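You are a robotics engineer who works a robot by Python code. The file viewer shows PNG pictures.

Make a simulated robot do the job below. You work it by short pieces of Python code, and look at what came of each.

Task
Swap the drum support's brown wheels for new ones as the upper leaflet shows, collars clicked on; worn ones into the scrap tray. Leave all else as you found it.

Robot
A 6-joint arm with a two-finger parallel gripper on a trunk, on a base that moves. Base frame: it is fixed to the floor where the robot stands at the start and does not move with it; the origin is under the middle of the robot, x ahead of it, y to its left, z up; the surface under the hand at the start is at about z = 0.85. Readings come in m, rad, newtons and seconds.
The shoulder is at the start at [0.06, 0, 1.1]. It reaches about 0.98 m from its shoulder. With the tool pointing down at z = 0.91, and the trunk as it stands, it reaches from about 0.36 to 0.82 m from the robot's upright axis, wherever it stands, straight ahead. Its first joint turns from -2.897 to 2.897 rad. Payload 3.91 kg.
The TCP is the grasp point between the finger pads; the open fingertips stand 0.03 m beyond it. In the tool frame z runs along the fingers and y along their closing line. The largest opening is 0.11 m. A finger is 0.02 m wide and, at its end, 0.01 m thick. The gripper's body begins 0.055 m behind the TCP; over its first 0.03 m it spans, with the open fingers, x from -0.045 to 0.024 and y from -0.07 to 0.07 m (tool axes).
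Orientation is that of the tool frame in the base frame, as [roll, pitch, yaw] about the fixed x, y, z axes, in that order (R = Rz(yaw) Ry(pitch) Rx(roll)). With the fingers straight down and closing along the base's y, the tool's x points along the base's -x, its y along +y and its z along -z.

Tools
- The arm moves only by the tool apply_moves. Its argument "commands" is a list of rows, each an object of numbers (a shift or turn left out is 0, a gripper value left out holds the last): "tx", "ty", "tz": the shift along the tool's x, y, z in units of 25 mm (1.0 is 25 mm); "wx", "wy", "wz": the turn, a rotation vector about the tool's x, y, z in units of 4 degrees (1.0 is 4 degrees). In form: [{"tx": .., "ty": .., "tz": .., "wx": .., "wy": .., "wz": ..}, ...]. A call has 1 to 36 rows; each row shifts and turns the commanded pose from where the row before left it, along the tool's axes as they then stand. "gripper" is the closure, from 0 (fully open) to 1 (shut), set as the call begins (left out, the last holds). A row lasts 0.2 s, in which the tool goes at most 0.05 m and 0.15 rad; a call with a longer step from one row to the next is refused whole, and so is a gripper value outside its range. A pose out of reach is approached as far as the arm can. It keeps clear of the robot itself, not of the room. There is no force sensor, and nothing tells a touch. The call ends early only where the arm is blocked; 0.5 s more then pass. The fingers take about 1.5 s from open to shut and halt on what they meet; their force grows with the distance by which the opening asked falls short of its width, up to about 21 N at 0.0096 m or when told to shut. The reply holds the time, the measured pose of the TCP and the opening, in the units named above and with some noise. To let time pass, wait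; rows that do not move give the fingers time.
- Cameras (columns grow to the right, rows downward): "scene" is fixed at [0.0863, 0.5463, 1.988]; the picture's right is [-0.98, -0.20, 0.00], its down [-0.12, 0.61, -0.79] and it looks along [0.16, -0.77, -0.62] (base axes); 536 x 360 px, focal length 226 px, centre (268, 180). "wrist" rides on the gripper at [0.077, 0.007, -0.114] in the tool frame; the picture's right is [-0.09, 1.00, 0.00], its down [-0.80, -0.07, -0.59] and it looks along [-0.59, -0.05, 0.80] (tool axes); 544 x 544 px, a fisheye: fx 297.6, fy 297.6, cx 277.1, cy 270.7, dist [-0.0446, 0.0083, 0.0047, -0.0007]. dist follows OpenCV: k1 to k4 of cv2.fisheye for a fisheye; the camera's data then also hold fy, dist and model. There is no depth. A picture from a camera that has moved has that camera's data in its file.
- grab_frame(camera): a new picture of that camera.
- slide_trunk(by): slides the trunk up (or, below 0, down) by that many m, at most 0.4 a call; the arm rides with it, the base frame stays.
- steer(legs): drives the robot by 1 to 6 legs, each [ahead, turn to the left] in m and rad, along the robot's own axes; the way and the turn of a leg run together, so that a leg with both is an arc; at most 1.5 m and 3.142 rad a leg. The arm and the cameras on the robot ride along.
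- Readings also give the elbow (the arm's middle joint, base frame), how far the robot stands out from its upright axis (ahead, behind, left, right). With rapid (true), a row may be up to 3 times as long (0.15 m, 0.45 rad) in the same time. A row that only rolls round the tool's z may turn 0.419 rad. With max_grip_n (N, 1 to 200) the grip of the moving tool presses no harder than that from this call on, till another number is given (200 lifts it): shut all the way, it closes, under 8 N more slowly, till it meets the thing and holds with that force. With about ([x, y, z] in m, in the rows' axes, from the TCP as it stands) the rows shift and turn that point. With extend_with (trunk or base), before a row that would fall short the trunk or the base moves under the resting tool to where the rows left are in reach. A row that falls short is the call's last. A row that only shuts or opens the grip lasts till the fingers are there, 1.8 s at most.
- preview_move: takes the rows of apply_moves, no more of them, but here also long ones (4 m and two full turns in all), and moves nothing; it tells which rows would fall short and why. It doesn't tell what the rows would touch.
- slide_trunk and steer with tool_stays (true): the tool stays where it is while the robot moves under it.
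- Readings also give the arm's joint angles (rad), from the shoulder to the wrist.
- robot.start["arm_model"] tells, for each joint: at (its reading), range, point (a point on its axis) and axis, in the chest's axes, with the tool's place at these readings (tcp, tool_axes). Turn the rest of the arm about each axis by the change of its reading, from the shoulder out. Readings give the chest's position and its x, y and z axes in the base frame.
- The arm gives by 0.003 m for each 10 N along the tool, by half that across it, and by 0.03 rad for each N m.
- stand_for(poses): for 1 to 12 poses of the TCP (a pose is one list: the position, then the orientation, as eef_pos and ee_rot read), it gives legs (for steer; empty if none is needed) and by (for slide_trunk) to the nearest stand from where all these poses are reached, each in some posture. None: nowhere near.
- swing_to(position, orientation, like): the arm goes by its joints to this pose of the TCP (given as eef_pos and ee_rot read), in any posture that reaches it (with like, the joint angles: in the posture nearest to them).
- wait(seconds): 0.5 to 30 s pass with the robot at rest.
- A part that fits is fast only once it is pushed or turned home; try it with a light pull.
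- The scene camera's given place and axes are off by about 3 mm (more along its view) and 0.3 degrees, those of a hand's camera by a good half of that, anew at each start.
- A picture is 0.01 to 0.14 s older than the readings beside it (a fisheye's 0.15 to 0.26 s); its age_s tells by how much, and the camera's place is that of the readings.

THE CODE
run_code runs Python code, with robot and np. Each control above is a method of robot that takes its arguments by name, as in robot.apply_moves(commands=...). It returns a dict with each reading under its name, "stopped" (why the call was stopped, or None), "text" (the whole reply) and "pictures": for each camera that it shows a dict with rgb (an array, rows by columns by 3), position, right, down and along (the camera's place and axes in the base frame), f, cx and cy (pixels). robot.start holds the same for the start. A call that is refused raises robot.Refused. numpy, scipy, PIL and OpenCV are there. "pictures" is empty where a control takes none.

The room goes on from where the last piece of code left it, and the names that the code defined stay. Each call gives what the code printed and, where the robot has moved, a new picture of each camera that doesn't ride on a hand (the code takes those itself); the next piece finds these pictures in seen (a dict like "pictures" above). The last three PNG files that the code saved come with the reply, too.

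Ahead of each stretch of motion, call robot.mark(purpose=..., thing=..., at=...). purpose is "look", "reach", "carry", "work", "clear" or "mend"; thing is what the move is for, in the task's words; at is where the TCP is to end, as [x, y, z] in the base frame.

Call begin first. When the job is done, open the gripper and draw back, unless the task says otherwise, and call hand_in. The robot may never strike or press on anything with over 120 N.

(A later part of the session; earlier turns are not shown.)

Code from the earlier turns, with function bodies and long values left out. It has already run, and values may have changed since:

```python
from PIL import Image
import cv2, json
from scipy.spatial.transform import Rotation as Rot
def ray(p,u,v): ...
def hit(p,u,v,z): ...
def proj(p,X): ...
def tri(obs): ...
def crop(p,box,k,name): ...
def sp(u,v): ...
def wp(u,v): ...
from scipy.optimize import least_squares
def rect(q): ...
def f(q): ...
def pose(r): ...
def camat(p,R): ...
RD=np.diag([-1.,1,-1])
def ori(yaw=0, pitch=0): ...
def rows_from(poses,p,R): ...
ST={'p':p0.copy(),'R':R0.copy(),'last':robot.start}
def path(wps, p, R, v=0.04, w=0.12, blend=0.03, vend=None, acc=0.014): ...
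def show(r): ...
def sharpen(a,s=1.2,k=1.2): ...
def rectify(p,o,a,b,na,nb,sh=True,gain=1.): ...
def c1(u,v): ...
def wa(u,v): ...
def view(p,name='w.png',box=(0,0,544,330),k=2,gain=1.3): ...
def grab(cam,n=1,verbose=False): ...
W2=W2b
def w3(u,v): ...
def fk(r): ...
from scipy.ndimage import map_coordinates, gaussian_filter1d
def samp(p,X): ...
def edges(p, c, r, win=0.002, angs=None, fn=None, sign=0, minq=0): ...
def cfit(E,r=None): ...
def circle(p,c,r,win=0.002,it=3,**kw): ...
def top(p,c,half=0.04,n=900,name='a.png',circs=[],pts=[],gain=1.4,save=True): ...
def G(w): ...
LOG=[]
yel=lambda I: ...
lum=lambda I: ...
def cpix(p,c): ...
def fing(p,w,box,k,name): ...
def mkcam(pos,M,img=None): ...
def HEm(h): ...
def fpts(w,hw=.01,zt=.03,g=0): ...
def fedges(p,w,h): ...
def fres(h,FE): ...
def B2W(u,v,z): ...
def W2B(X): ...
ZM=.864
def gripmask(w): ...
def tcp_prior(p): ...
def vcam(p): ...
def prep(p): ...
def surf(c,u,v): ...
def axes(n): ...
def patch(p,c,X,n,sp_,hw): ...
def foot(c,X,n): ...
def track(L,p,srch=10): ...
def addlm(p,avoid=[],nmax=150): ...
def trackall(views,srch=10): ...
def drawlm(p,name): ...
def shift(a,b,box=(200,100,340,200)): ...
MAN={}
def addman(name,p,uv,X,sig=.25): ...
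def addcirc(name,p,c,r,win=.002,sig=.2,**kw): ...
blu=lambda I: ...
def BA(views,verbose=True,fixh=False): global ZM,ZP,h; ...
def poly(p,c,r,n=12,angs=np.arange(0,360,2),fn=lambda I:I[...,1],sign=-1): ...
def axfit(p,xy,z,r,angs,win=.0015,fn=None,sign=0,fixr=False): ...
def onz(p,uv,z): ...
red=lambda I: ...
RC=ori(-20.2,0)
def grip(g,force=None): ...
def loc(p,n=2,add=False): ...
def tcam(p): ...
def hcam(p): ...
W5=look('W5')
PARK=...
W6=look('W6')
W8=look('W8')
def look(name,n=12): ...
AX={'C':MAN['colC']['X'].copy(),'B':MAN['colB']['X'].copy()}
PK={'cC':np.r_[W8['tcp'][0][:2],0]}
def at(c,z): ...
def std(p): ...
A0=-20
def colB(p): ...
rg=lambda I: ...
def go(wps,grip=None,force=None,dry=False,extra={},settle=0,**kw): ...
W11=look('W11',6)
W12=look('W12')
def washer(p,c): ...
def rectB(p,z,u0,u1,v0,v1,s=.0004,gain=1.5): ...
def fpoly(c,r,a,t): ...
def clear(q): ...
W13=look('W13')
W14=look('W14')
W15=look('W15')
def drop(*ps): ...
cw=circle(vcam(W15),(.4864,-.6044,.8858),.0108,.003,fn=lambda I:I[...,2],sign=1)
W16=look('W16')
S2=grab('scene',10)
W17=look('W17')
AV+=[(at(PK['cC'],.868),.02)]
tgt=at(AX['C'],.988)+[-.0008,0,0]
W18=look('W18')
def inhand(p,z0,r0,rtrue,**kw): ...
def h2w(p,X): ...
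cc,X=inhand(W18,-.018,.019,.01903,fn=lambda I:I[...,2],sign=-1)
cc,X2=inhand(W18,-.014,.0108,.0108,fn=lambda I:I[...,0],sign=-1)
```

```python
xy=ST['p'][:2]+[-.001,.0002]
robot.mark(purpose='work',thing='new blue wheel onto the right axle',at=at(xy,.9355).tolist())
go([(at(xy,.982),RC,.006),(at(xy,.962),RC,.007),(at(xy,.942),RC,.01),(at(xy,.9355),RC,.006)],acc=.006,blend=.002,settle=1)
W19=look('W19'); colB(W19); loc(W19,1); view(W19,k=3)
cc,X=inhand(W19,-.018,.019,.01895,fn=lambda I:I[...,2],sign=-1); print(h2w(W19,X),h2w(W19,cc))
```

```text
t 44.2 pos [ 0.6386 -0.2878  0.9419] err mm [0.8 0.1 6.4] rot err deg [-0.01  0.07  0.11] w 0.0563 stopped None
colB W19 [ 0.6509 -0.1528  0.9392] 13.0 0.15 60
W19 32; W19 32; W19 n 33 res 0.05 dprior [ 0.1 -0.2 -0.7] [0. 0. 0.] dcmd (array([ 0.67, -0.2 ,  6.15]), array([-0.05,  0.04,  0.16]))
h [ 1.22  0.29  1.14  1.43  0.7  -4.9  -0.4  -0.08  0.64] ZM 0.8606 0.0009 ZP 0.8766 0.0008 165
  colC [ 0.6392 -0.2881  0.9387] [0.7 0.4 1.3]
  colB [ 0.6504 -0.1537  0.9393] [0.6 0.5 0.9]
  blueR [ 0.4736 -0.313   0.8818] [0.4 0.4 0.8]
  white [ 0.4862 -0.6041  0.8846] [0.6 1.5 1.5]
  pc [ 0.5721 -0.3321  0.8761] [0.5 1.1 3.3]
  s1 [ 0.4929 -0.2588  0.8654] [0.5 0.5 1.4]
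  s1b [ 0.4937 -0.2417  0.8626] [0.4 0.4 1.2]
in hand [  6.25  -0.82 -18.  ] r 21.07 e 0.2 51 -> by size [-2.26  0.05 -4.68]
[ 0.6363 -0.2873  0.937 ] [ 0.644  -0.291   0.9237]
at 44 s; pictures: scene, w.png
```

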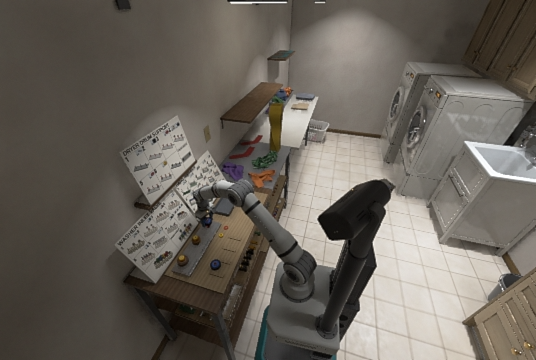

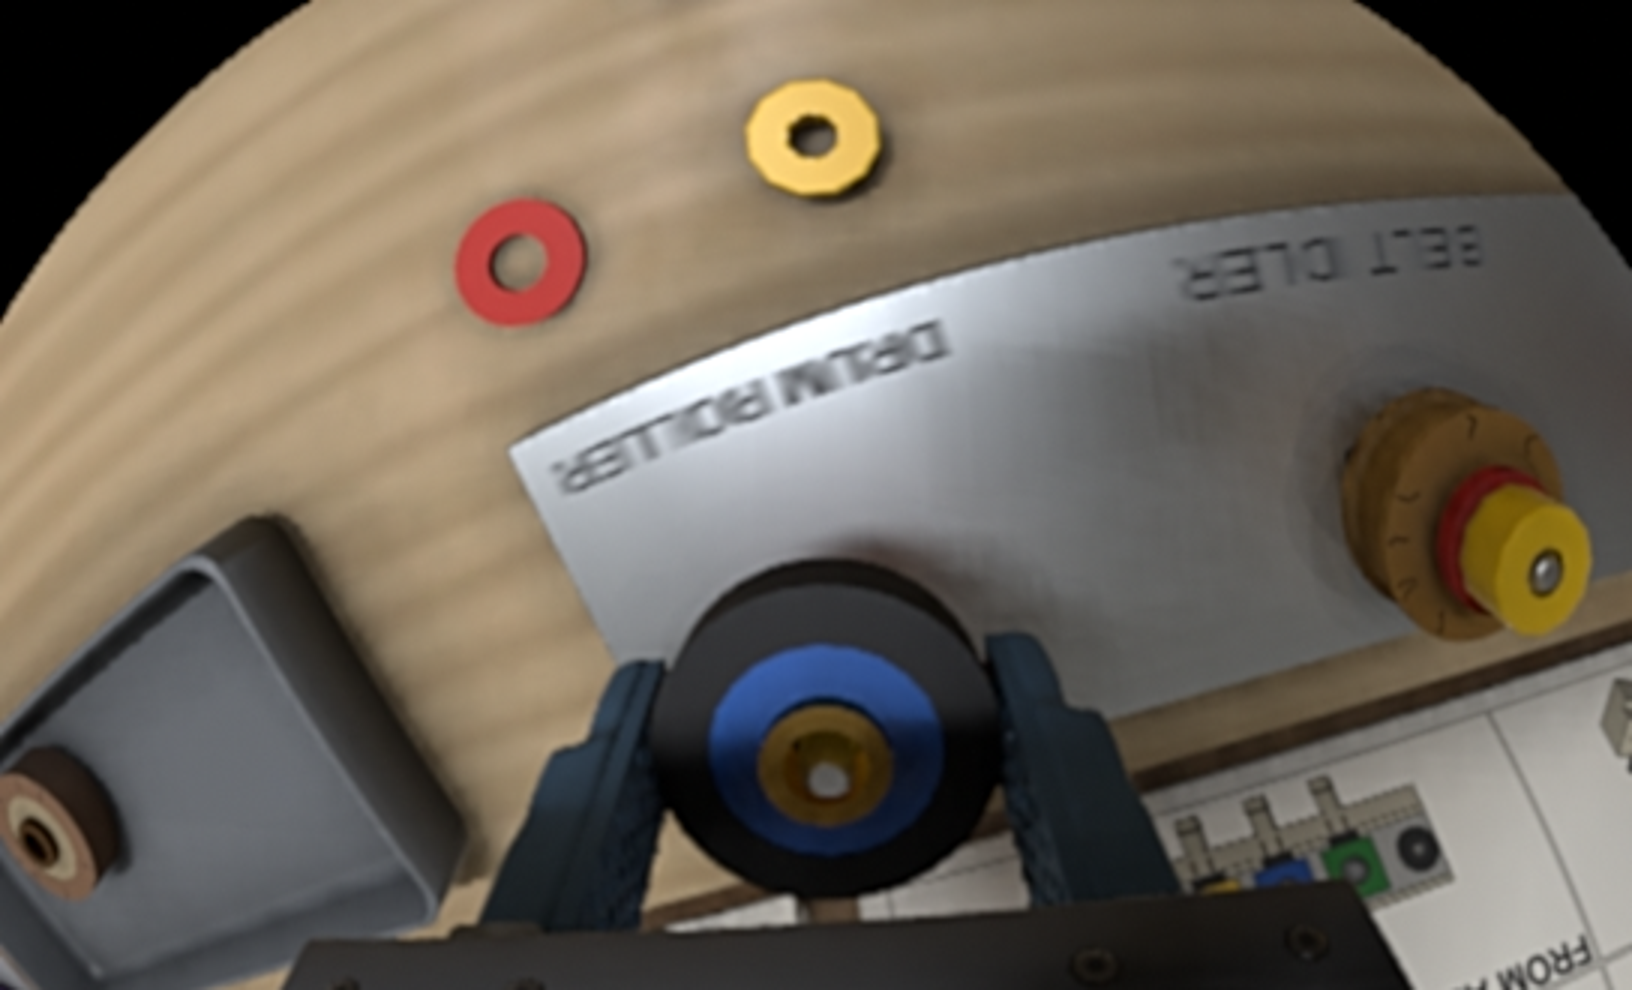

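```python
def cpts(q,r,dz,angs):
    M=Rot.from_rotvec([q[3],q[4],0]).as_matrix(); a=np.radians(angs); D=np.c_[np.cos(a),np.sin(a),0*a]@M.T
    return q[:3]+dz*M[:,2]+r*D,D
def fitpose(c,q,rings,its=(.003,.002,.001,.001),prior=None):
    q=np.array(q,float)
    for win in its:
        obs=[]
        for r,dz,angs,fn,sg in rings:
            X,D=cpts(q,r,dz,angs); t=np.linspace(-win,win,41); Y=X[:,None]+t[None,:,None]*D[:,None]; I=fn(samp(c,Y))
            Gd=gaussian_filter1d(I,max(1,.0002/(t[1]-t[0])),axis=1,order=1,mode='nearest')*sg; k=Gd.argmax(1); ok=(k>1)&(k<39)
            obs.append((r,dz,Y[np.arange(len(k)),k][ok]-c['position']))
        def f(q):
            M=Rot.from_rotvec([q[3],q[4],0]).as_matrix(); out=[]
            for r,dz,D in obs:
                o=q[:3]+dz*M[:,2]; Y=c['position']+D*((o-c['position'])@M[:,2]/(D@M[:,2]))[:,None]; out.append((np.linalg.norm(Y-o,axis=1)-r)*1000)
            return np.concatenate(out)
        s=least_squares(f,q,loss='cauchy',f_scale=.15,x_scale=[.001,.001,.001,.01,.01]); q=s.x
    return q,np.median(abs(s.fun))
bch=lambda I:I[...,2]; rch=lambda I:I[...,0]
def WH(far=True): return [(.01895,0,np.r_[0:360:5],bch,-1),(.0108,.004,np.r_[0:360:6],rch,-1),(.0283,0,np.r_[-50:50:4],lum,1),(.0283,-.018,np.r_[130:230:4],lum,1)]
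q,e=fitpose(hcam(W18),[.001,0,-.018,0,0],WH()); print(q[:3]*1000,np.degrees(q[3:]),e)
q,e=fitpose(hcam(W19),[.001,0,-.008,0,-.05],WH()); print(q[:3]*1000,np.degrees(q[3:]),e,h2w(W19,q[:3]))
def overlay(c,q,rings,name,box=(205,175,350,310),k=8,extra=[]):
    a=np.clip(sharpen(c['f32'],1.2,.8)*1.9,0,255).astype(np.uint8)
    im=np.array(Image.fromarray(a).crop(box).resize(((box[2]-box[0])*k,(box[3]-box[1])*k),Image.BICUBIC))
    for X,col in [(cpts(q,r,dz,np.r_[0:360:6])[0],(0,255,0)) for r,dz,*_ in rings]+[(X,(255,0,255)) for X in extra]:
        for t in (proj(c,X)+.5-box[:2])*k: cv2.circle(im,(int(t[0]),int(t[1])),1,col,-1)
    Image.fromarray(im).save(name)
def w2h(p,X): return (np.asarray(X)-p['tcp'][0])@(p['tcp'][1]@RD)
ax=MAN['colC']['X']
overlay(hcam(W19),q,WH()+[(.0064,.004)],'a.png',extra=[w2h(W19,cpts(np.r_[ax[:2],.939,0,0],.0035,0,np.r_[0:360:12])[0])])
```

```text
[  0.9106   0.0215 -17.747 ] [-0.1965  0.3113] 0.09506607983759095
[-0.8402 -0.0789 -6.5081] [ 0.5653 -5.9486] 0.0520134774535325 [ 0.6376 -0.2879  0.9351]
at 44 s; pictures: a.png
```

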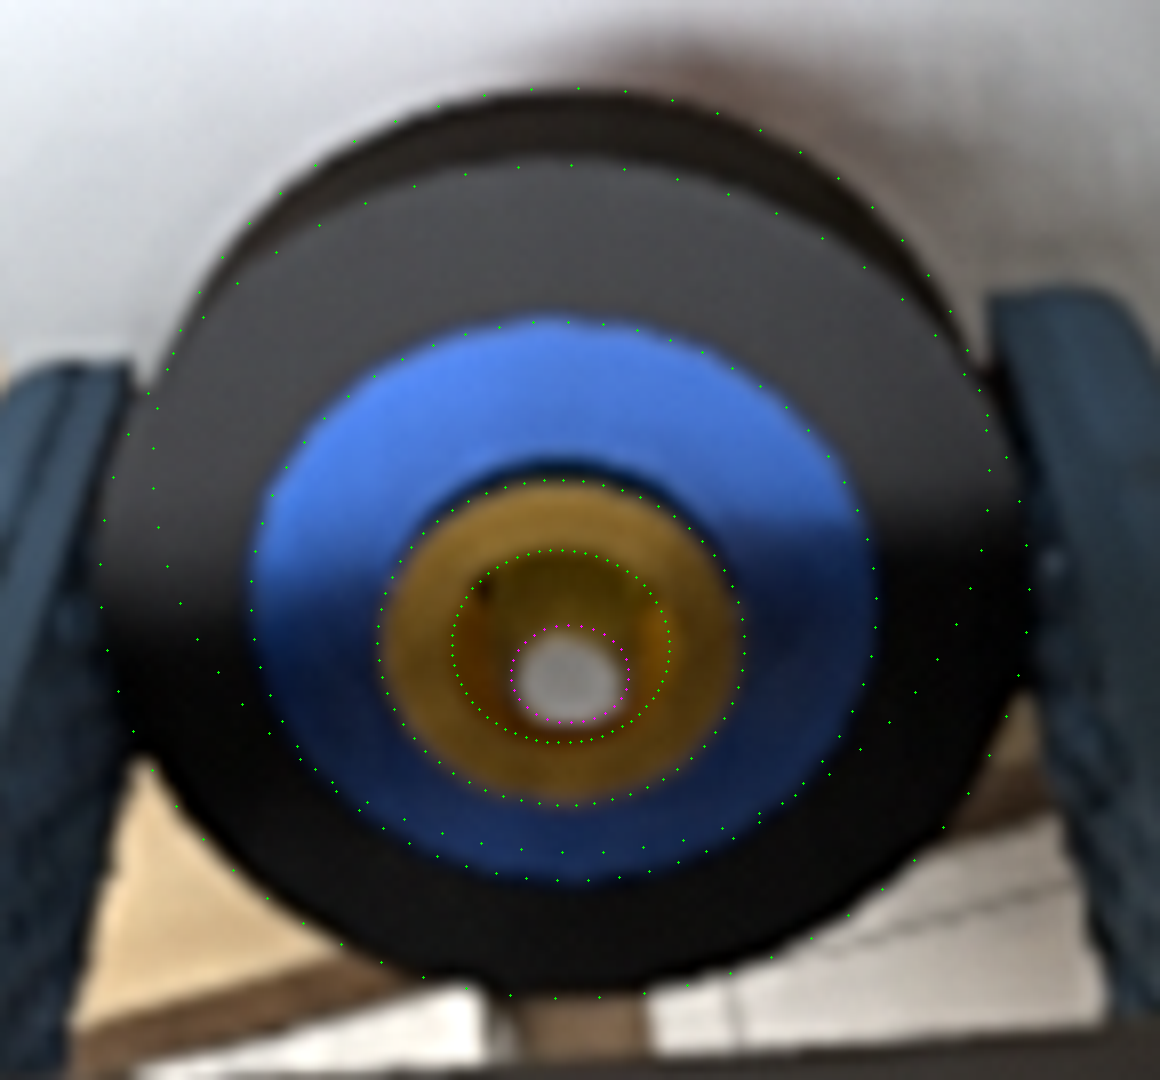

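```python
robot.mark(purpose='mend',thing='new blue wheel tilted on the right axle',at=(ST['p']+[.001,-.0003,.006]).tolist())
go([(ST['p']+[.001,-.0003,.0065],RC,.005)],grip=1,force=2,acc=.01,settle=2)
W20=look('W20'); colB(W20); loc(W20,1)
q,e=fitpose(hcam(W20),q,WH()); print(q[:3]*1000,np.degrees(q[3:]),e,h2w(W20,q[:3]))
overlay(hcam(W20),q,WH()+[(.0064,.004)],'a.png',extra=[w2h(W20,cpts(np.r_[ax[:2],.939,0,0],.0035,0,np.r_[0:360:12])[0])])
```

```text
t 45.1 pos [ 0.6378 -0.2887  0.9403] err mm [-1.  -0.5 -1.7] rot err deg [-0.01  0.07  0.11] w 0.0568 stopped None
colB W20 [ 0.65   -0.1539  0.9393] 12.9 0.15 60
W20 32; W20 33; W20 n 34 res 0.05 dprior [ 0.4  0.2 -0. ] [0.   0.01 0.  ] dcmd (array([-0.42, -0.28, -1.94]), array([-0.02, -0.02,  0.15]))
h [ 1.21  0.29  1.13  1.46  0.77 -4.87 -0.4  -0.08  0.64] ZM 0.8606 0.0009 ZP 0.8766 0.0008 165
  colC [ 0.6392 -0.2881  0.9387] [0.7 0.3 1.3]
  colB [ 0.6503 -0.1538  0.9393] [0.5 0.5 0.9]
  blueR [ 0.4736 -0.313   0.8819] [0.4 0.3 0.8]
  white [ 0.4862 -0.604   0.8846] [0.6 1.4 1.5]
  pc [ 0.572  -0.3321  0.8762] [0.5 1.1 3.3]
  s1 [ 0.4929 -0.2588  0.8655] [0.5 0.5 1.4]
  s1b [ 0.4936 -0.2417  0.8626] [0.4 0.3 1.2]
[ 0.2689 -0.0871 -6.3492] [0.6956 0.4123] 0.09632858346975831 [ 0.6386 -0.2886  0.9337]
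at 45 s; pictures: scene, a.png
```

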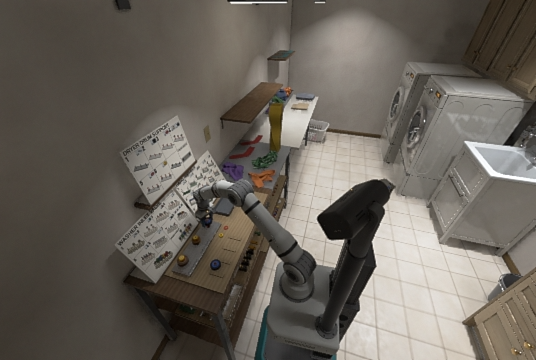

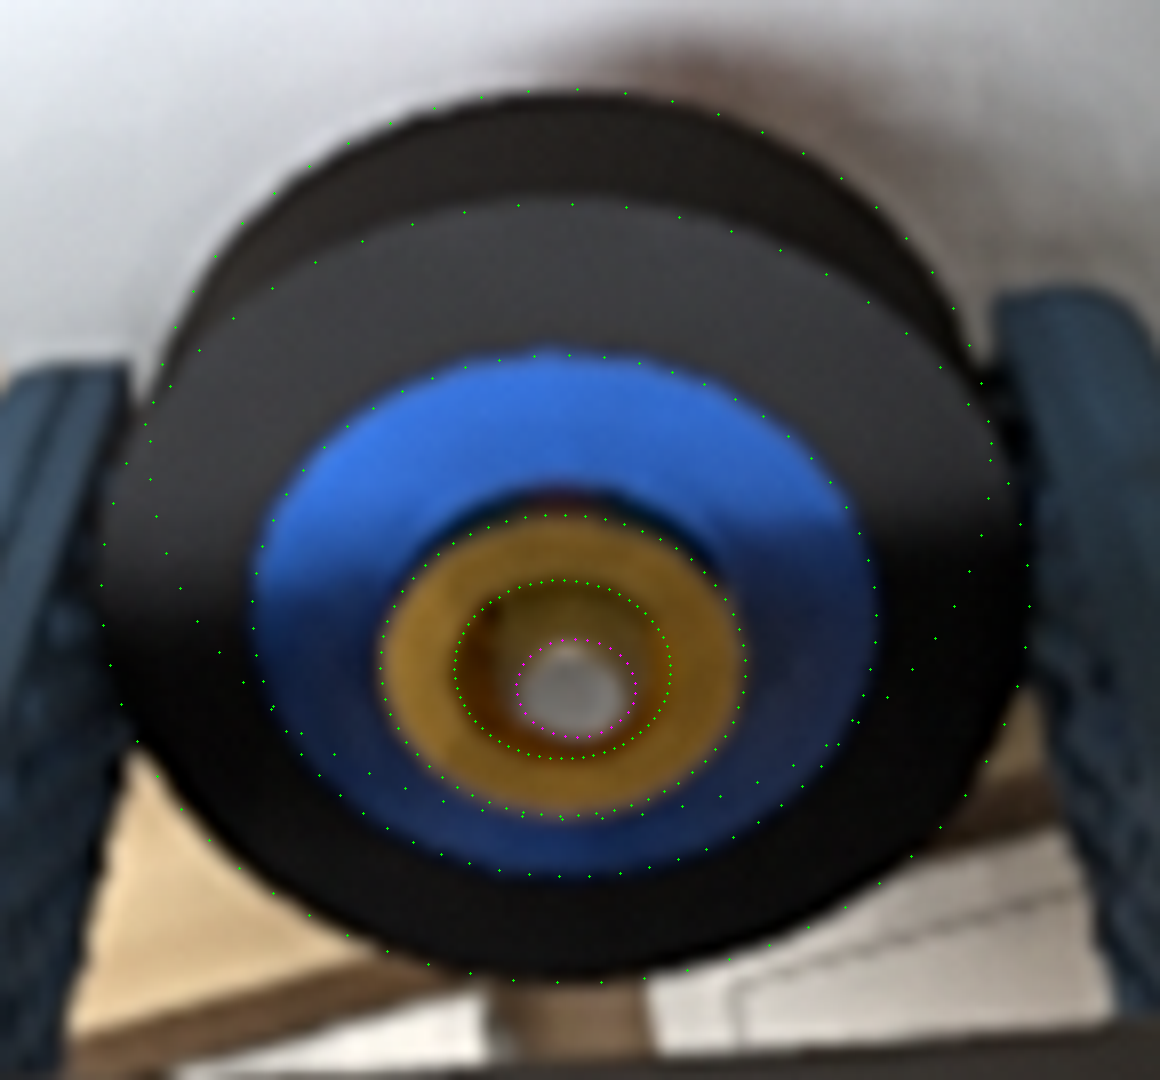

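```python
xy=ST['p'][:2]+[.0006,.0004]; z=ST['p'][2]-.0165
robot.mark(purpose='work',thing='new blue wheel onto the right axle',at=at(xy,z).tolist())
go([(at(xy,ST['p'][2]-.003),RC,.005),(at(xy,z),RC,.006)],acc=.006,blend=.001,settle=1)
W21=look('W21'); colB(W21); loc(W21,1)
q,e=fitpose(hcam(W21),q,WH()); print(q[:3]*1000,np.degrees(q[3:]),e,h2w(W21,q[:3]))
overlay(hcam(W21),q,WH()+[(.0064,.004)],'a.png',extra=[w2h(W21,cpts(np.r_[ax[:2],.939,0,0],.0035,0,np.r_[0:360:12])[0])])
```

```text
t 46.3 pos [ 0.6385 -0.289   0.926 ] err mm [-0.9 -1.2  0.5] rot err deg [-0.01  0.07  0.11] w 0.0568 stopped None
colB W21 [ 0.6498 -0.1556  0.9393] 12.88 0.14 54
W21 27; W21 27; W21 n 28 res 0.12 dprior [-0.3  0.4  1.2] [-0.02 -0.02 -0.01] dcmd (array([-0.88, -0.65,  1.35]), array([-0.02,  0.03,  0.17]))
h [ 1.18  0.31  1.12  1.53  0.95 -4.82 -0.4  -0.08  0.64] ZM 0.8605 0.0009 ZP 0.8765 0.0008 165
  colC [ 0.6393 -0.2882  0.9385] [0.7 0.3 1.3]
  colB [ 0.6504 -0.1538  0.9392] [0.5 0.5 0.8]
  blueR [ 0.4736 -0.313   0.8817] [0.3 0.3 0.8]
  white [ 0.4862 -0.6042  0.8845] [0.6 1.4 1.5]
  pc [ 0.572  -0.3322  0.876 ] [0.5 1.1 3.3]
  s1 [ 0.4929 -0.2589  0.8653] [0.5 0.4 1.4]
  s1b [ 0.4936 -0.2417  0.8624] [0.4 0.3 1.2]
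[ 0.2792 -0.0796 -6.3981] [0.7705 0.2827] 0.09790971380684108 [ 0.6387 -0.2886  0.9205]
at 46 s; pictures: scene, a.png
```

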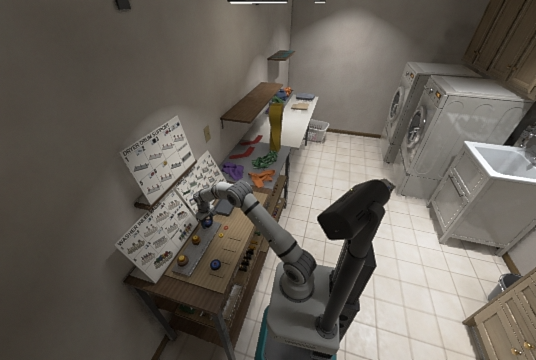

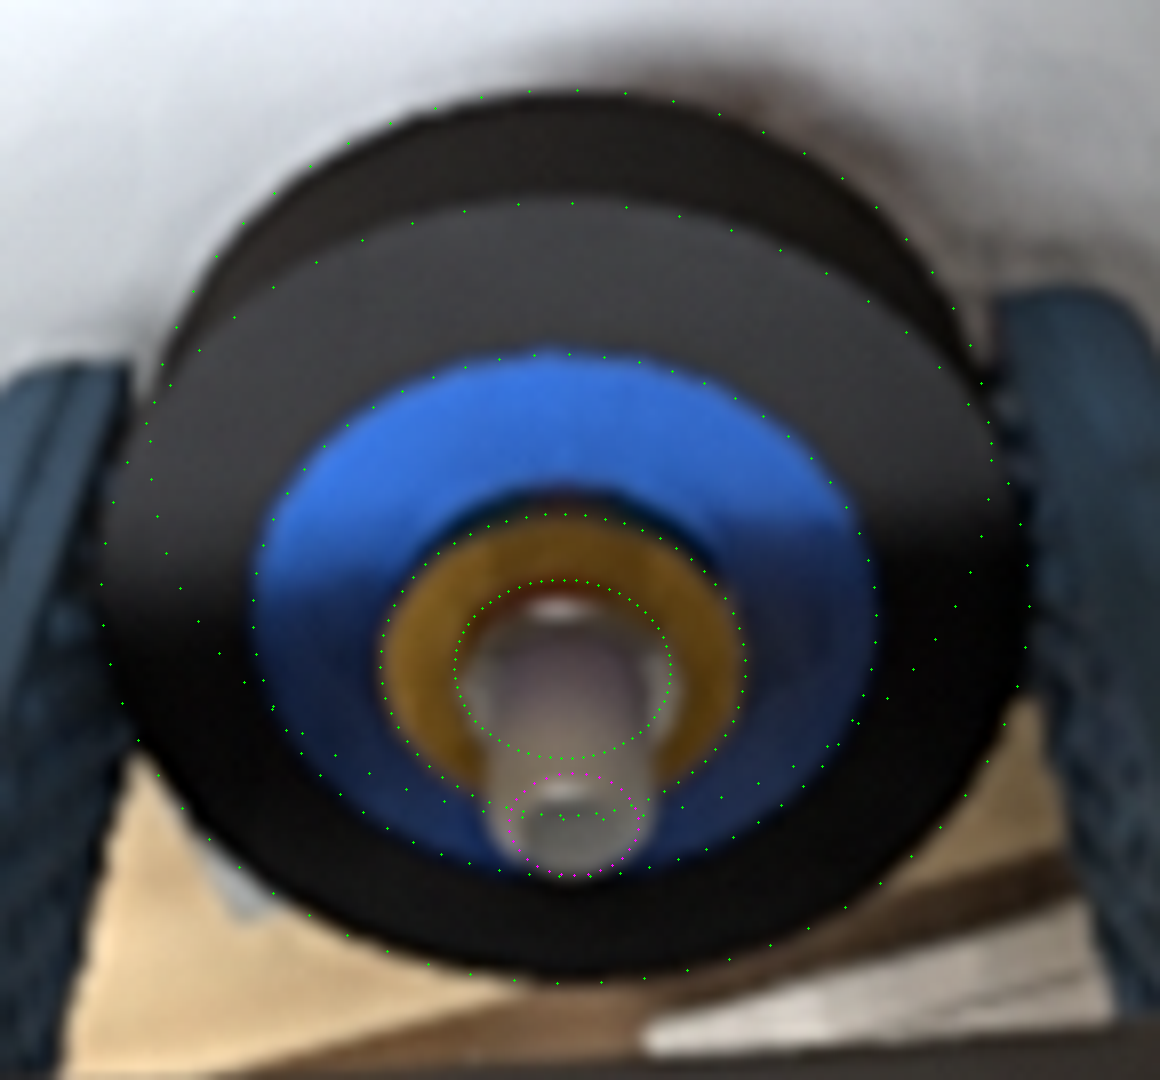

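```python
robot.mark(purpose='clear',thing='new blue wheel',at=at(ST['p'],.99).tolist())
grip(G(.066),force=200)
W22=look('W22'); colB(W22); loc(W22,1)
q,e=fitpose(hcam(W22),q,WH()); print(q[:3]*1000,np.degrees(q[3:]),e,h2w(W22,q[:3]))
overlay(hcam(W22),q,WH()+[(.0064,.004)],'a.png',extra=[w2h(W22,cpts(np.r_[ax[:2],.939,0,0],.0035,0,np.r_[0:360:12])[0])])
cc,X=inhand(W13,-.015,.019,.01911,fn=red,sign=1); print('old hub',h2w(W13,cc))
view(W22)
```

```text
t 47.4 pos [ 0.638  -0.2894  0.9264] err mm [-1.4 -1.6  0.9] rot err deg [-0.01  0.07  0.11] w 0.066 stopped None
colB W22 [ 0.6509 -0.1536  0.9392] 13.13 0.2 57
W22 27; W22 27; W22 n 28 res 0.11 dprior [ 0.   0.2 -0.4] [-0.03 -0.02 -0.  ] dcmd (array([-1.05, -1.26, -0.21]), array([-0.03,  0.02,  0.16]))
h [ 1.2   0.32  1.14  1.56  0.84 -4.79 -0.4  -0.08  0.64] ZM 0.8605 0.0008 ZP 0.8765 0.0008 165
  colC [ 0.6393 -0.2882  0.9385] [0.7 0.3 1.3]
  colB [ 0.6504 -0.1539  0.9392] [0.5 0.4 0.8]
  blueR [ 0.4736 -0.313   0.8817] [0.3 0.3 0.8]
  white [ 0.4862 -0.6042  0.8845] [0.6 1.4 1.5]
  pc [ 0.572  -0.3322  0.876 ] [0.4 1.1 3.3]
  s1 [ 0.4929 -0.2589  0.8653] [0.5 0.4 1.4]
  s1b [ 0.4936 -0.2418  0.8624] [0.4 0.3 1.2]
[ 0.4109  0.9303 -7.8626] [-0.0269  0.1834] 0.09660011135410526 [ 0.639  -0.2883  0.9174]
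in hand [ -0.22   0.04 -15.  ] r 19.11 e 0.2 60 -> by size [ -0.22   0.04 -14.99]
old hub [ 0.6392 -0.2883  0.917 ]
at 47 s; pictures: scene, a.png, w.png
```

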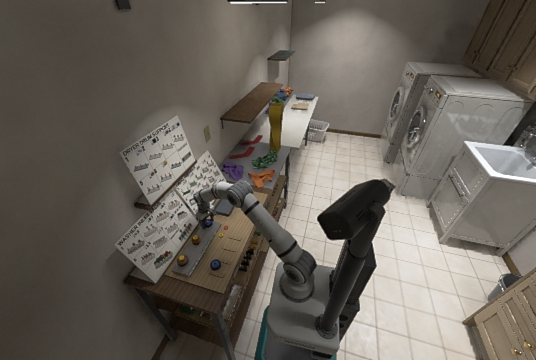

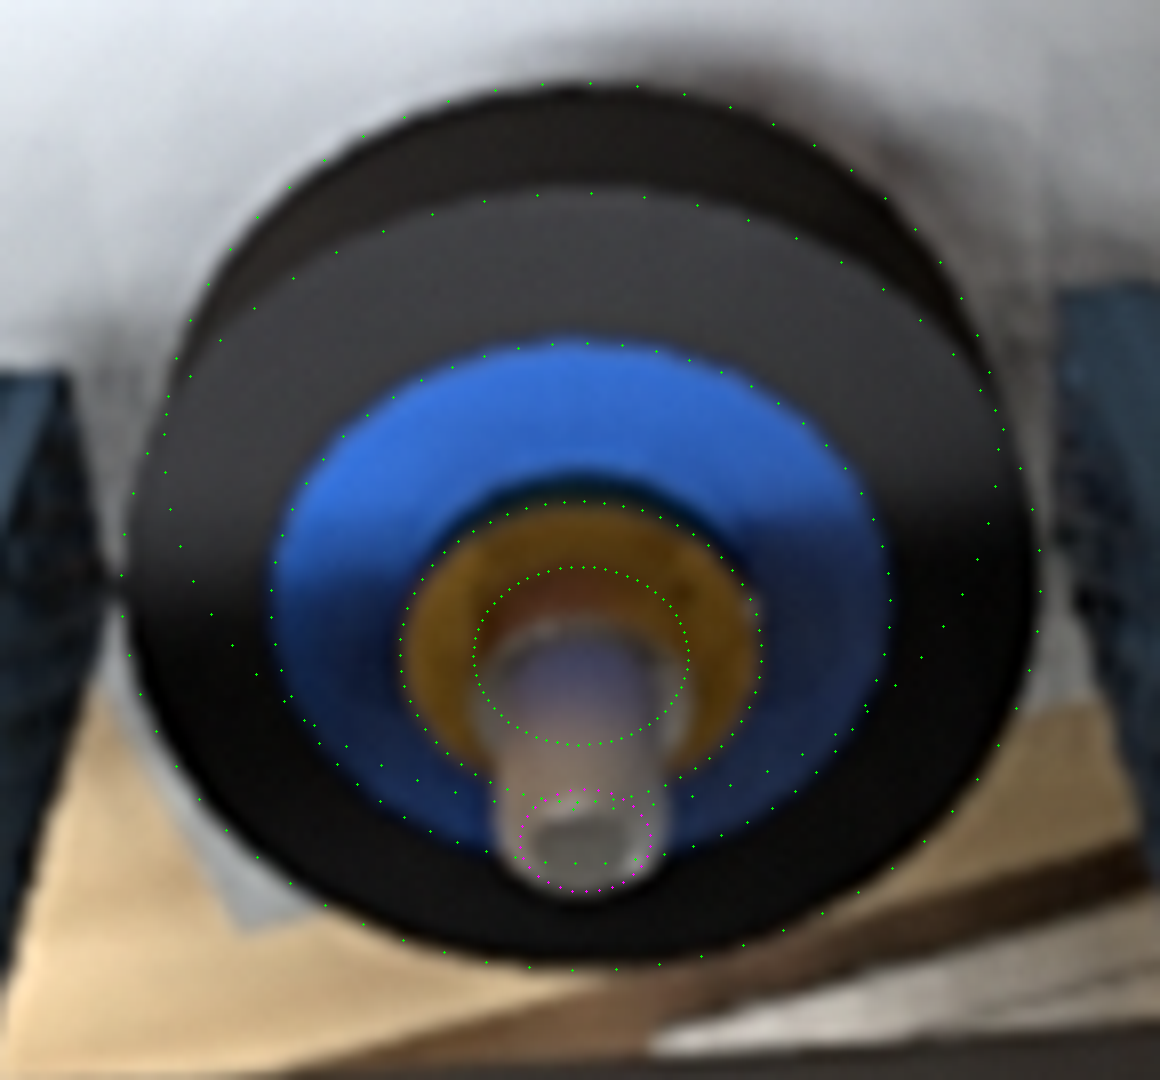

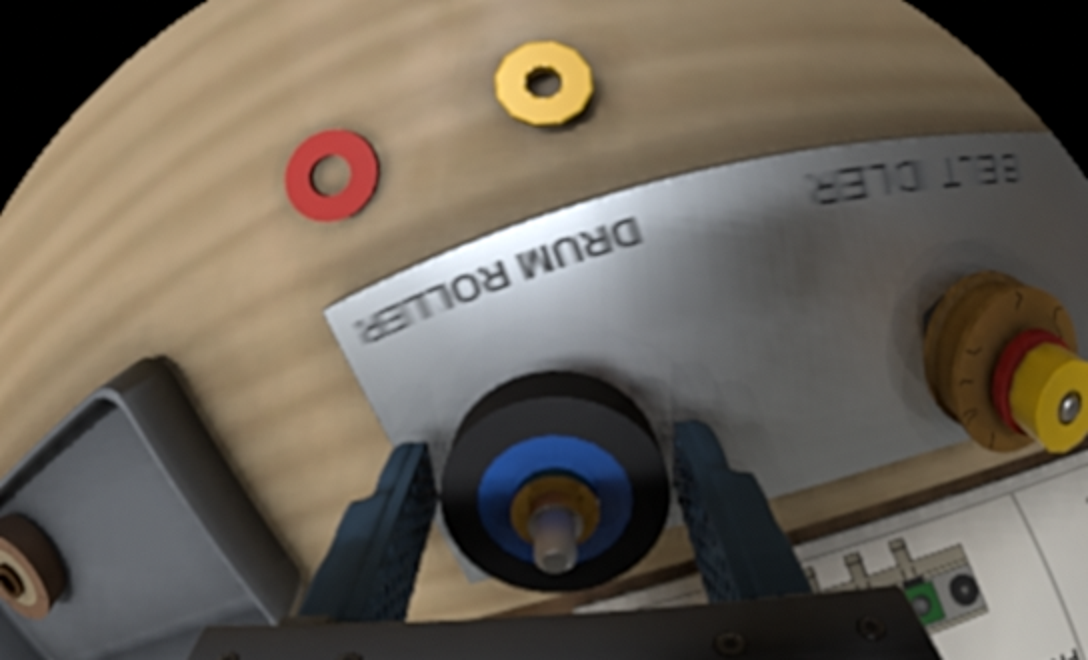

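```python
AX['C']=MAN['colC']['X'].copy(); AX['B']=MAN['colB']['X'].copy()
tgt=at(AX['B'],.9597)
robot.mark(purpose='reach',thing='middle collar',at=tgt.tolist())
go([(at(ST['p'],.965),RC,.018),(at(ST['p'],.998),RC,.025),(at(tgt,.998),RC,.035),(at(tgt,.972),RC,.02),(tgt,RC,.01)],acc=.012,blend=.025)
grip(1)
W23=look('W23'); 
def colA(p):
    cc,rr,e,E=circle(vcam(p),B2W(-.001,.1355,.939),.0046,.003,fn=yel,sign=1); addcirc('colA',p,cc,.0128,.0015,fn=lambda I:I[...,1],sign=-1)
colA(W23); addcirc('colB',W23,AX['B'],.0046,.002,fn=yel,sign=1)
loc(W23,1,True); view(W23,k=3)
print(circle(hcam(W23),(0,0,.939-W23['tcp'][0][2]),.0046,.002,fn=yel,sign=1)[:3])
```

```text
t 50.2 pos [ 0.6499 -0.1537  0.9601] err mm [-0.5  0.2  0.4] rot err deg [0.14 0.13 0.11] w 0.066 stopped None
t 51.3 pos [ 0.6502 -0.1533  0.9606] err mm [-0.2  0.6  0.9] rot err deg [0.18 0.24 0.11] w 0.0245 stopped None
colA W23 [ 0.6626 -0.0191  0.939 ] 13.02 0.08 60
colB W23 [ 0.6512 -0.1538  0.9392] 4.65 0.15 60
W23 39; W23 39; W0 12; W2 59; W3 35; W4 34; W5 54; W6 27; W7 33; W8 30; W9 43; W10 45; W11 26; W12 13; W13 31; W18 58; W19 35; W20 36; W21 29; W22 29; W23 n 51 res 0.1 dprior [-0.2 -0.  -0.1] [ 0.05 -0.01  0.  ] dcmd (array([-1.04,  0.4 ,  0.24]), array([0.24, 0.23, 0.16]))
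h [ 1.11  0.02  1.01 -0.09  1.75 -5.39 -0.4  -0.06  0.66] ZM 0.86 0.0008 ZP 0.8769 0.0008 178
  colC [ 0.6391 -0.2881  0.9388] [0.6 0.3 1.3]
  colB [ 0.6504 -0.1538  0.9394] [0.4 0.3 0.7]
  colA [ 0.6614 -0.0202  0.9408] [1.3 1.7 2.2]
  blueR [ 0.4736 -0.313   0.8817] [0.3 0.3 0.8]
  white [ 0.4863 -0.6044  0.8841] [0.5 1.4 1.5]
  pc [ 0.572  -0.3321  0.8761] [0.4 1.1 3.3]
  s1 [ 0.4929 -0.2588  0.8655] [0.5 0.4 1.4]
  s1b [ 0.4936 -0.2417  0.8627] [0.4 0.3 1.2]
(array([ 0.0006,  0.0004, -0.0209]), np.float64(0.003477759578737094), np.float64(0.287187195930507))
at 51 s; pictures: scene, w.png
```

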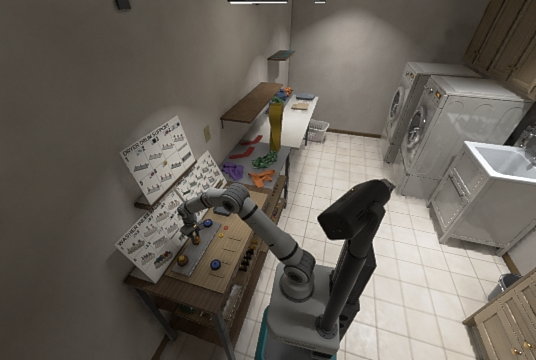

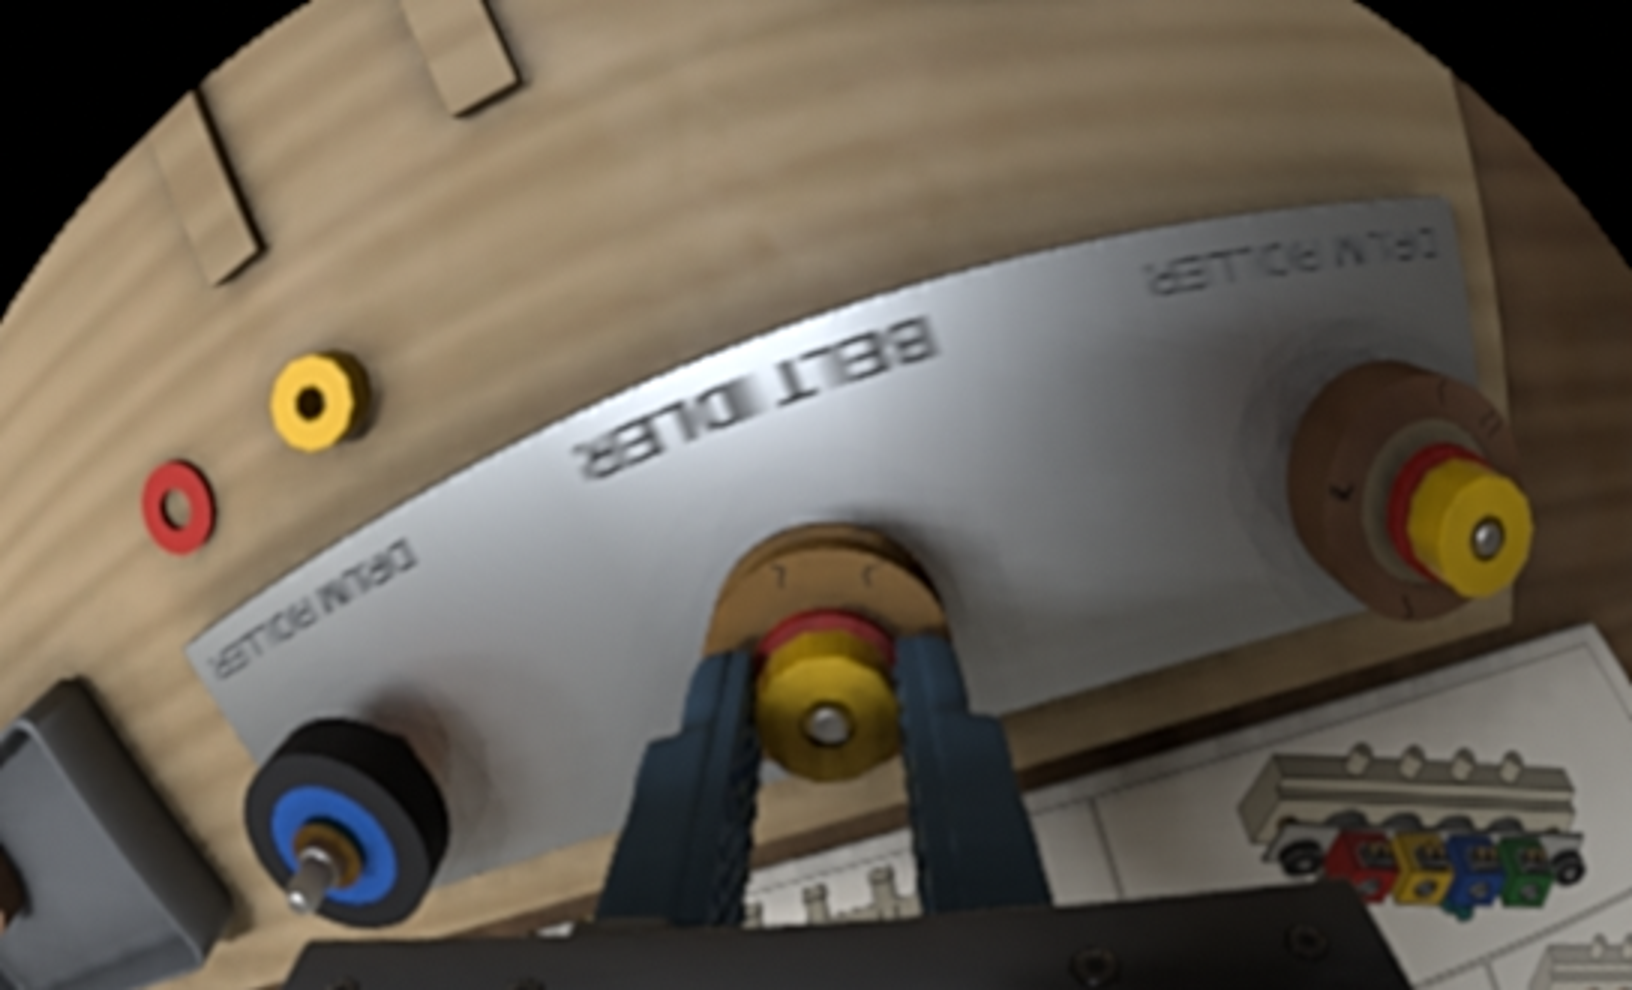

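```python
def collar_off(k):
    tgt=at(PARK['c'+k],.8922); nm={'A':'left','B':'middle'}[k]
    robot.mark(purpose='carry',thing=nm+' collar off its axle',at=tgt.tolist())
    go([(ST['p']+[0,0,.008],RC,.005),(at(ST['p'],.98),RC,.012),(at(ST['p'],1.003),RC,.025),(at(tgt,.985),RC,.03),(at(tgt,.906),RC,.03),(tgt,RC,.008)],acc=.01,blend=.025)
collar_off('B')
W24=look('W24'); W24['sp']=.0016; view(W24)
print(circle(hcam(W24),(0,0,-.021),.0046,.002,fn=lum,sign=1)[:3])
```

```text
t 54.4 pos [ 0.5547 -0.1152  0.8943] err mm [-0.4  0.4  2.1] rot err deg [0.14 0.13 0.11] w 0.0245 stopped None
(array([ 0.0017, -0.    , -0.021 ]), np.float64(0.0048176064204961035), np.float64(0.09972562927452978))
at 54 s; pictures: scene, w.png
```

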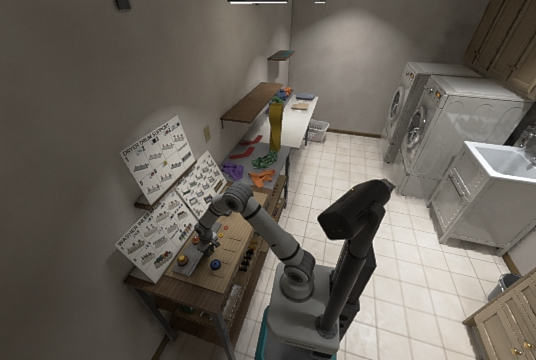

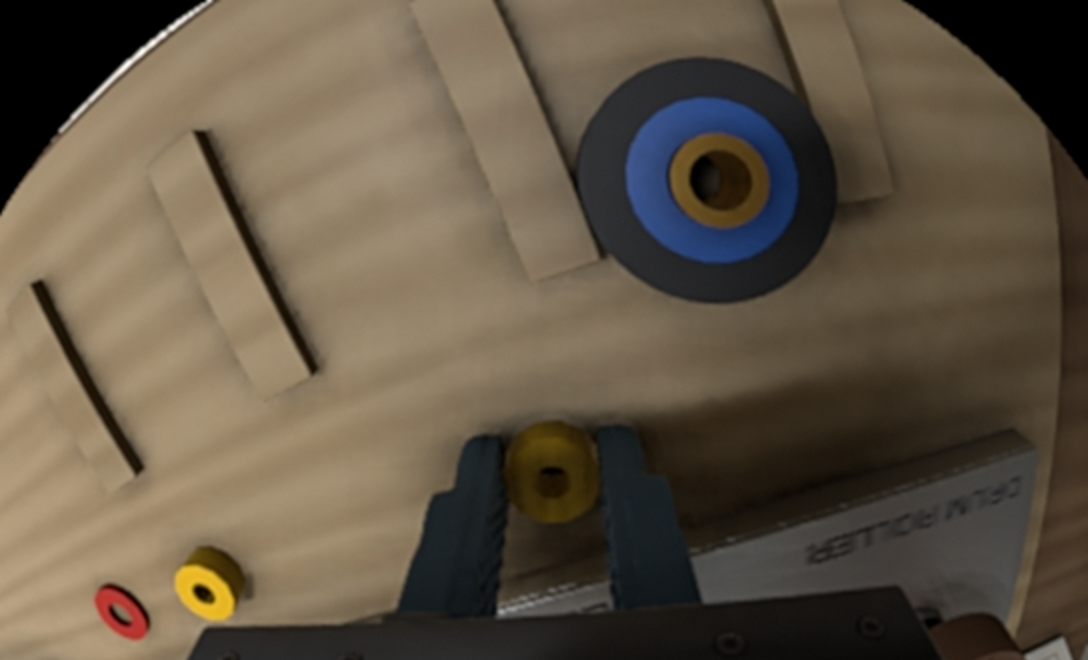

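```python
robot.mark(purpose='clear',thing='middle collar',at=at(ST['p'],.93).tolist())
grip(G(.046))
W25=look('W25'); drop(W24)
addcirc('blueL',W2,(.4994,-.055,.8817),.019,.003,fn=bch,sign=-1); addcirc('blueL',W25,(.4994,-.055,.8817),.019,.003,fn=bch,sign=-1)
loc(W25,1,True)
def colpos(p,c):
    cc,rr,e,E=circle(vcam(p),at(c,ZM+.012),.0048,.002,fn=lum,sign=1); print('collar at',cc,round(rr*1000,2),round(e,2)); return cc
PK['cB']=colpos(W25,W25['tcp'][0]); PK['cC']=colpos(W8,W8['tcp'][0])
tgt=at(AX['B'],.9512)+[.0006,0,0]
robot.mark(purpose='reach',thing='middle washer',at=tgt.tolist())
go([(at(ST['p'],.99),RC,.03),(at(tgt,.99),RC,.03),(at(tgt,.965),RC,.02),(tgt,RC,.008)],acc=.012,blend=.035)
W26=look('W26'); W26['sp']=.0016; colA(W26); loc(W26,1)
print('washer top far',axfit(W26,MAN['colB']['X'][:2],.924,.0152,np.r_[-95:95:3]+A0,.0015,fn=rg,sign=-1),'near',axfit(W26,MAN['colB']['X'][:2],.922,.0152,np.r_[85:275:3]+A0,.0015,fn=rg,sign=-1),W26['tcp'][0],W26['prior'][0])
view(W26,'a.png',(200,170,350,285),8,1.5)
```

```text
t 55.2 pos [ 0.5551 -0.1159  0.893 ] err mm [-0.  -0.3  0.8] rot err deg [0.14 0.13 0.11] w 0.0467 stopped None
blueL W2 [ 0.4974 -0.0518  0.8817] 19.16 0.13 60
blueL W25 [ 0.4977 -0.0526  0.8817] 19.07 0.01 60
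W25 14; W25 12; W0 13; W2 57; W3 35; W4 35; W5 54; W6 26; W7 32; W8 30; W9 42; W10 44; W11 27; W12 14; W13 32; W18 58; W19 35; W20 36; W21 28; W22 29; W23 42; W25 n 16 res 0.05 dprior [ 0.2  0.4 -1.1] [-0.02 -0.    0.03] dcmd (array([-0.58, -0.07, -0.61]), array([0.23, 0.15, 0.15]))
h [ 1.15  0.22  1.08  1.09  1.25 -5.06 -0.4  -0.07  0.65] ZM 0.8608 0.0008 ZP 0.8767 0.0007 191
  colC [ 0.6392 -0.2882  0.9388] [0.6 0.3 1.2]
  colB [ 0.6505 -0.1538  0.9393] [0.4 0.3 0.7]
  colA [ 0.6615 -0.0202  0.9405] [1.3 1.7 2.2]
  blueR [ 0.4735 -0.3131  0.8817] [0.3 0.3 0.8]
  white [ 0.4863 -0.6036  0.8852] [0.5 1.4 1.5]
  pc [ 0.572  -0.3322  0.8762] [0.4 1.1 3.3]
  s1 [ 0.4928 -0.2589  0.8654] [0.4 0.4 1.4]
  s1b [ 0.4936 -0.2417  0.8625] [0.4 0.3 1.2]
  blueL [ 0.4976 -0.0527  0.8828] [0.4 0.5 1.1]
collar at [ 0.5555 -0.1165  0.8728] 4.73 0.08
collar at [ 0.5421 -0.2466  0.8728] 4.74 0.09
t 58.1 pos [ 0.6519 -0.1543  0.9499] err mm [ 0.9 -0.4 -1.3] rot err deg [0.14 0.13 0.11] w 0.0467 stopped None
colA W26 [ 0.6626 -0.0198  0.939 ] 13.04 0.14 59
W26 59; W26 60; W26 n 61 res 0.08 dprior [-0.7 -0.   0.8] [0.05 0.   0.02] dcmd (array([-0.52, -0.73, -0.16]), array([0.24, 0.17, 0.15]))
h [ 1.1   0.16  1.05  0.75  1.67 -5.16 -0.4  -0.06  0.65] ZM 0.8608 0.0008 ZP 0.8767 0.0007 197
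  colC [ 0.6392 -0.2882  0.9388] [0.6 0.3 1.2]
  colB [ 0.6505 -0.1538  0.9393] [0.4 0.3 0.7]
  colA [ 0.6615 -0.0201  0.9405] [1.2 1.5 2. ]
  blueR [ 0.4735 -0.3131  0.8817] [0.3 0.3 0.8]
  white [ 0.4863 -0.6036  0.8851] [0.5 1.4 1.5]
  pc [ 0.572  -0.3322  0.8762] [0.4 1.1 3.3]
  s1 [ 0.4928 -0.2588  0.8653] [0.4 0.4 1.4]
  s1b [ 0.4935 -0.2417  0.8625] [0.4 0.3 1.2]
  blueL [ 0.4976 -0.0527  0.8829] [0.4 0.5 1.1]
washer top far (np.float64(0.924), np.float64(15.77), 64, np.float64(0.23)) near (np.float64(0.9249), np.float64(15.56), 64, np.float64(0.15)) [ 0.6505 -0.1546  0.951 ] [ 0.6512 -0.1545  0.9502]
at 58 s; pictures: scene, a.png
```

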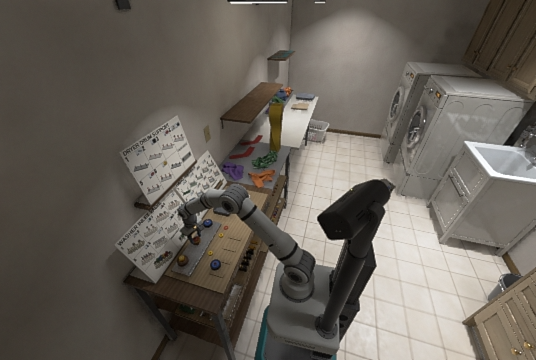

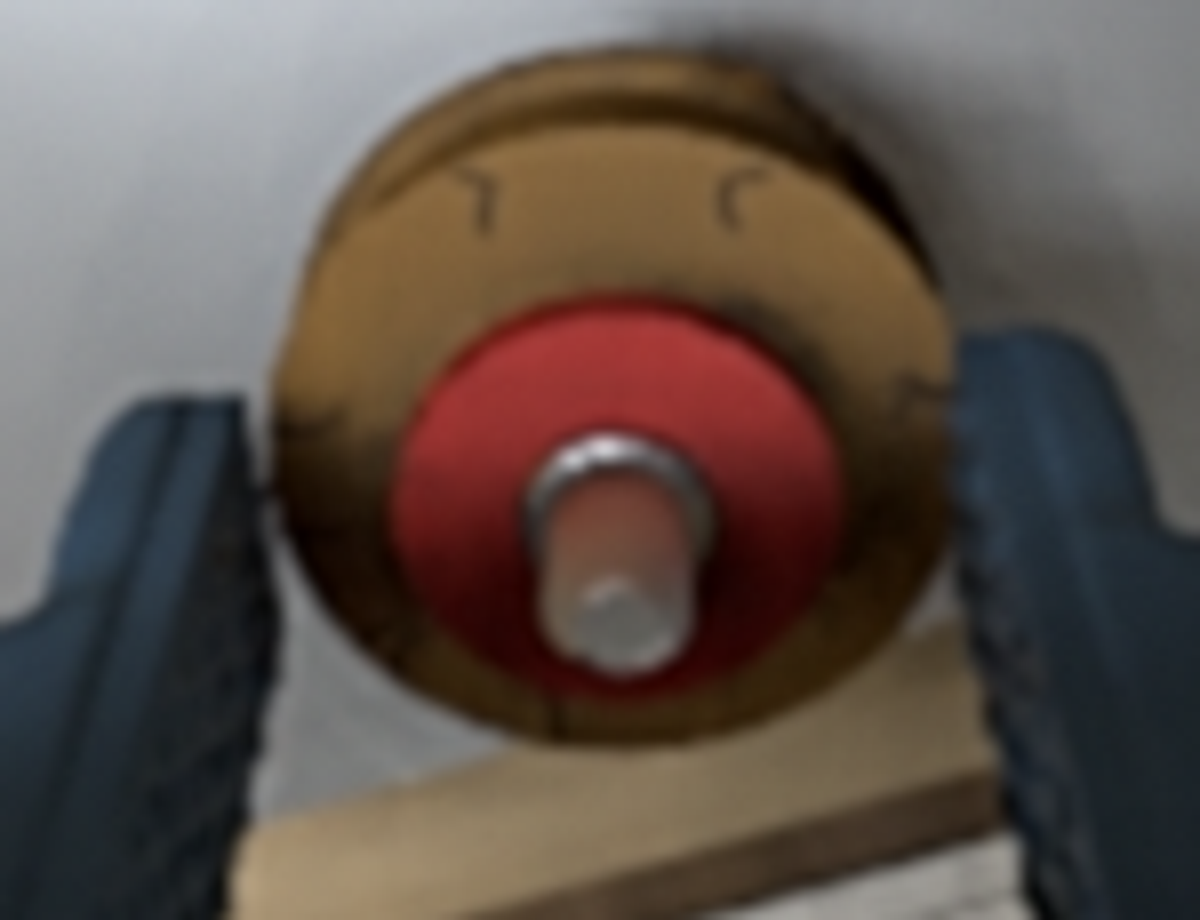

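```python
r_=grip(1); assert .027<r_['gripper_width']<.031
def washer_off(k):
    tgt=at(PARK['w'+k],.8918); nm={'A':'left','B':'middle'}[k]
    robot.mark(purpose='carry',thing=nm+' washer',at=tgt.tolist())
    go([(at(ST['p'],.975),RC,.012),(at(ST['p'],1.0),RC,.025),(at(tgt,.98),RC,.03),(at(tgt,.905),RC,.03),(tgt,RC,.008)],acc=.01,blend=.03)
washer_off('B')
W27=look('W27',6); drop(W27); view(W27)
```

```text
t 59.0 pos [ 0.6524 -0.1543  0.9499] err mm [ 1.4 -0.4 -1.3] rot err deg [0.14 0.13 0.11] w 0.0283 stopped None
t 62.1 pos [ 0.5483 -0.1811  0.8916] err mm [-0.8  0.2 -0.2] rot err deg [0.03 0.17 0.11] w 0.0283 stopped None
at 62 s; pictures: scene, w.png
```

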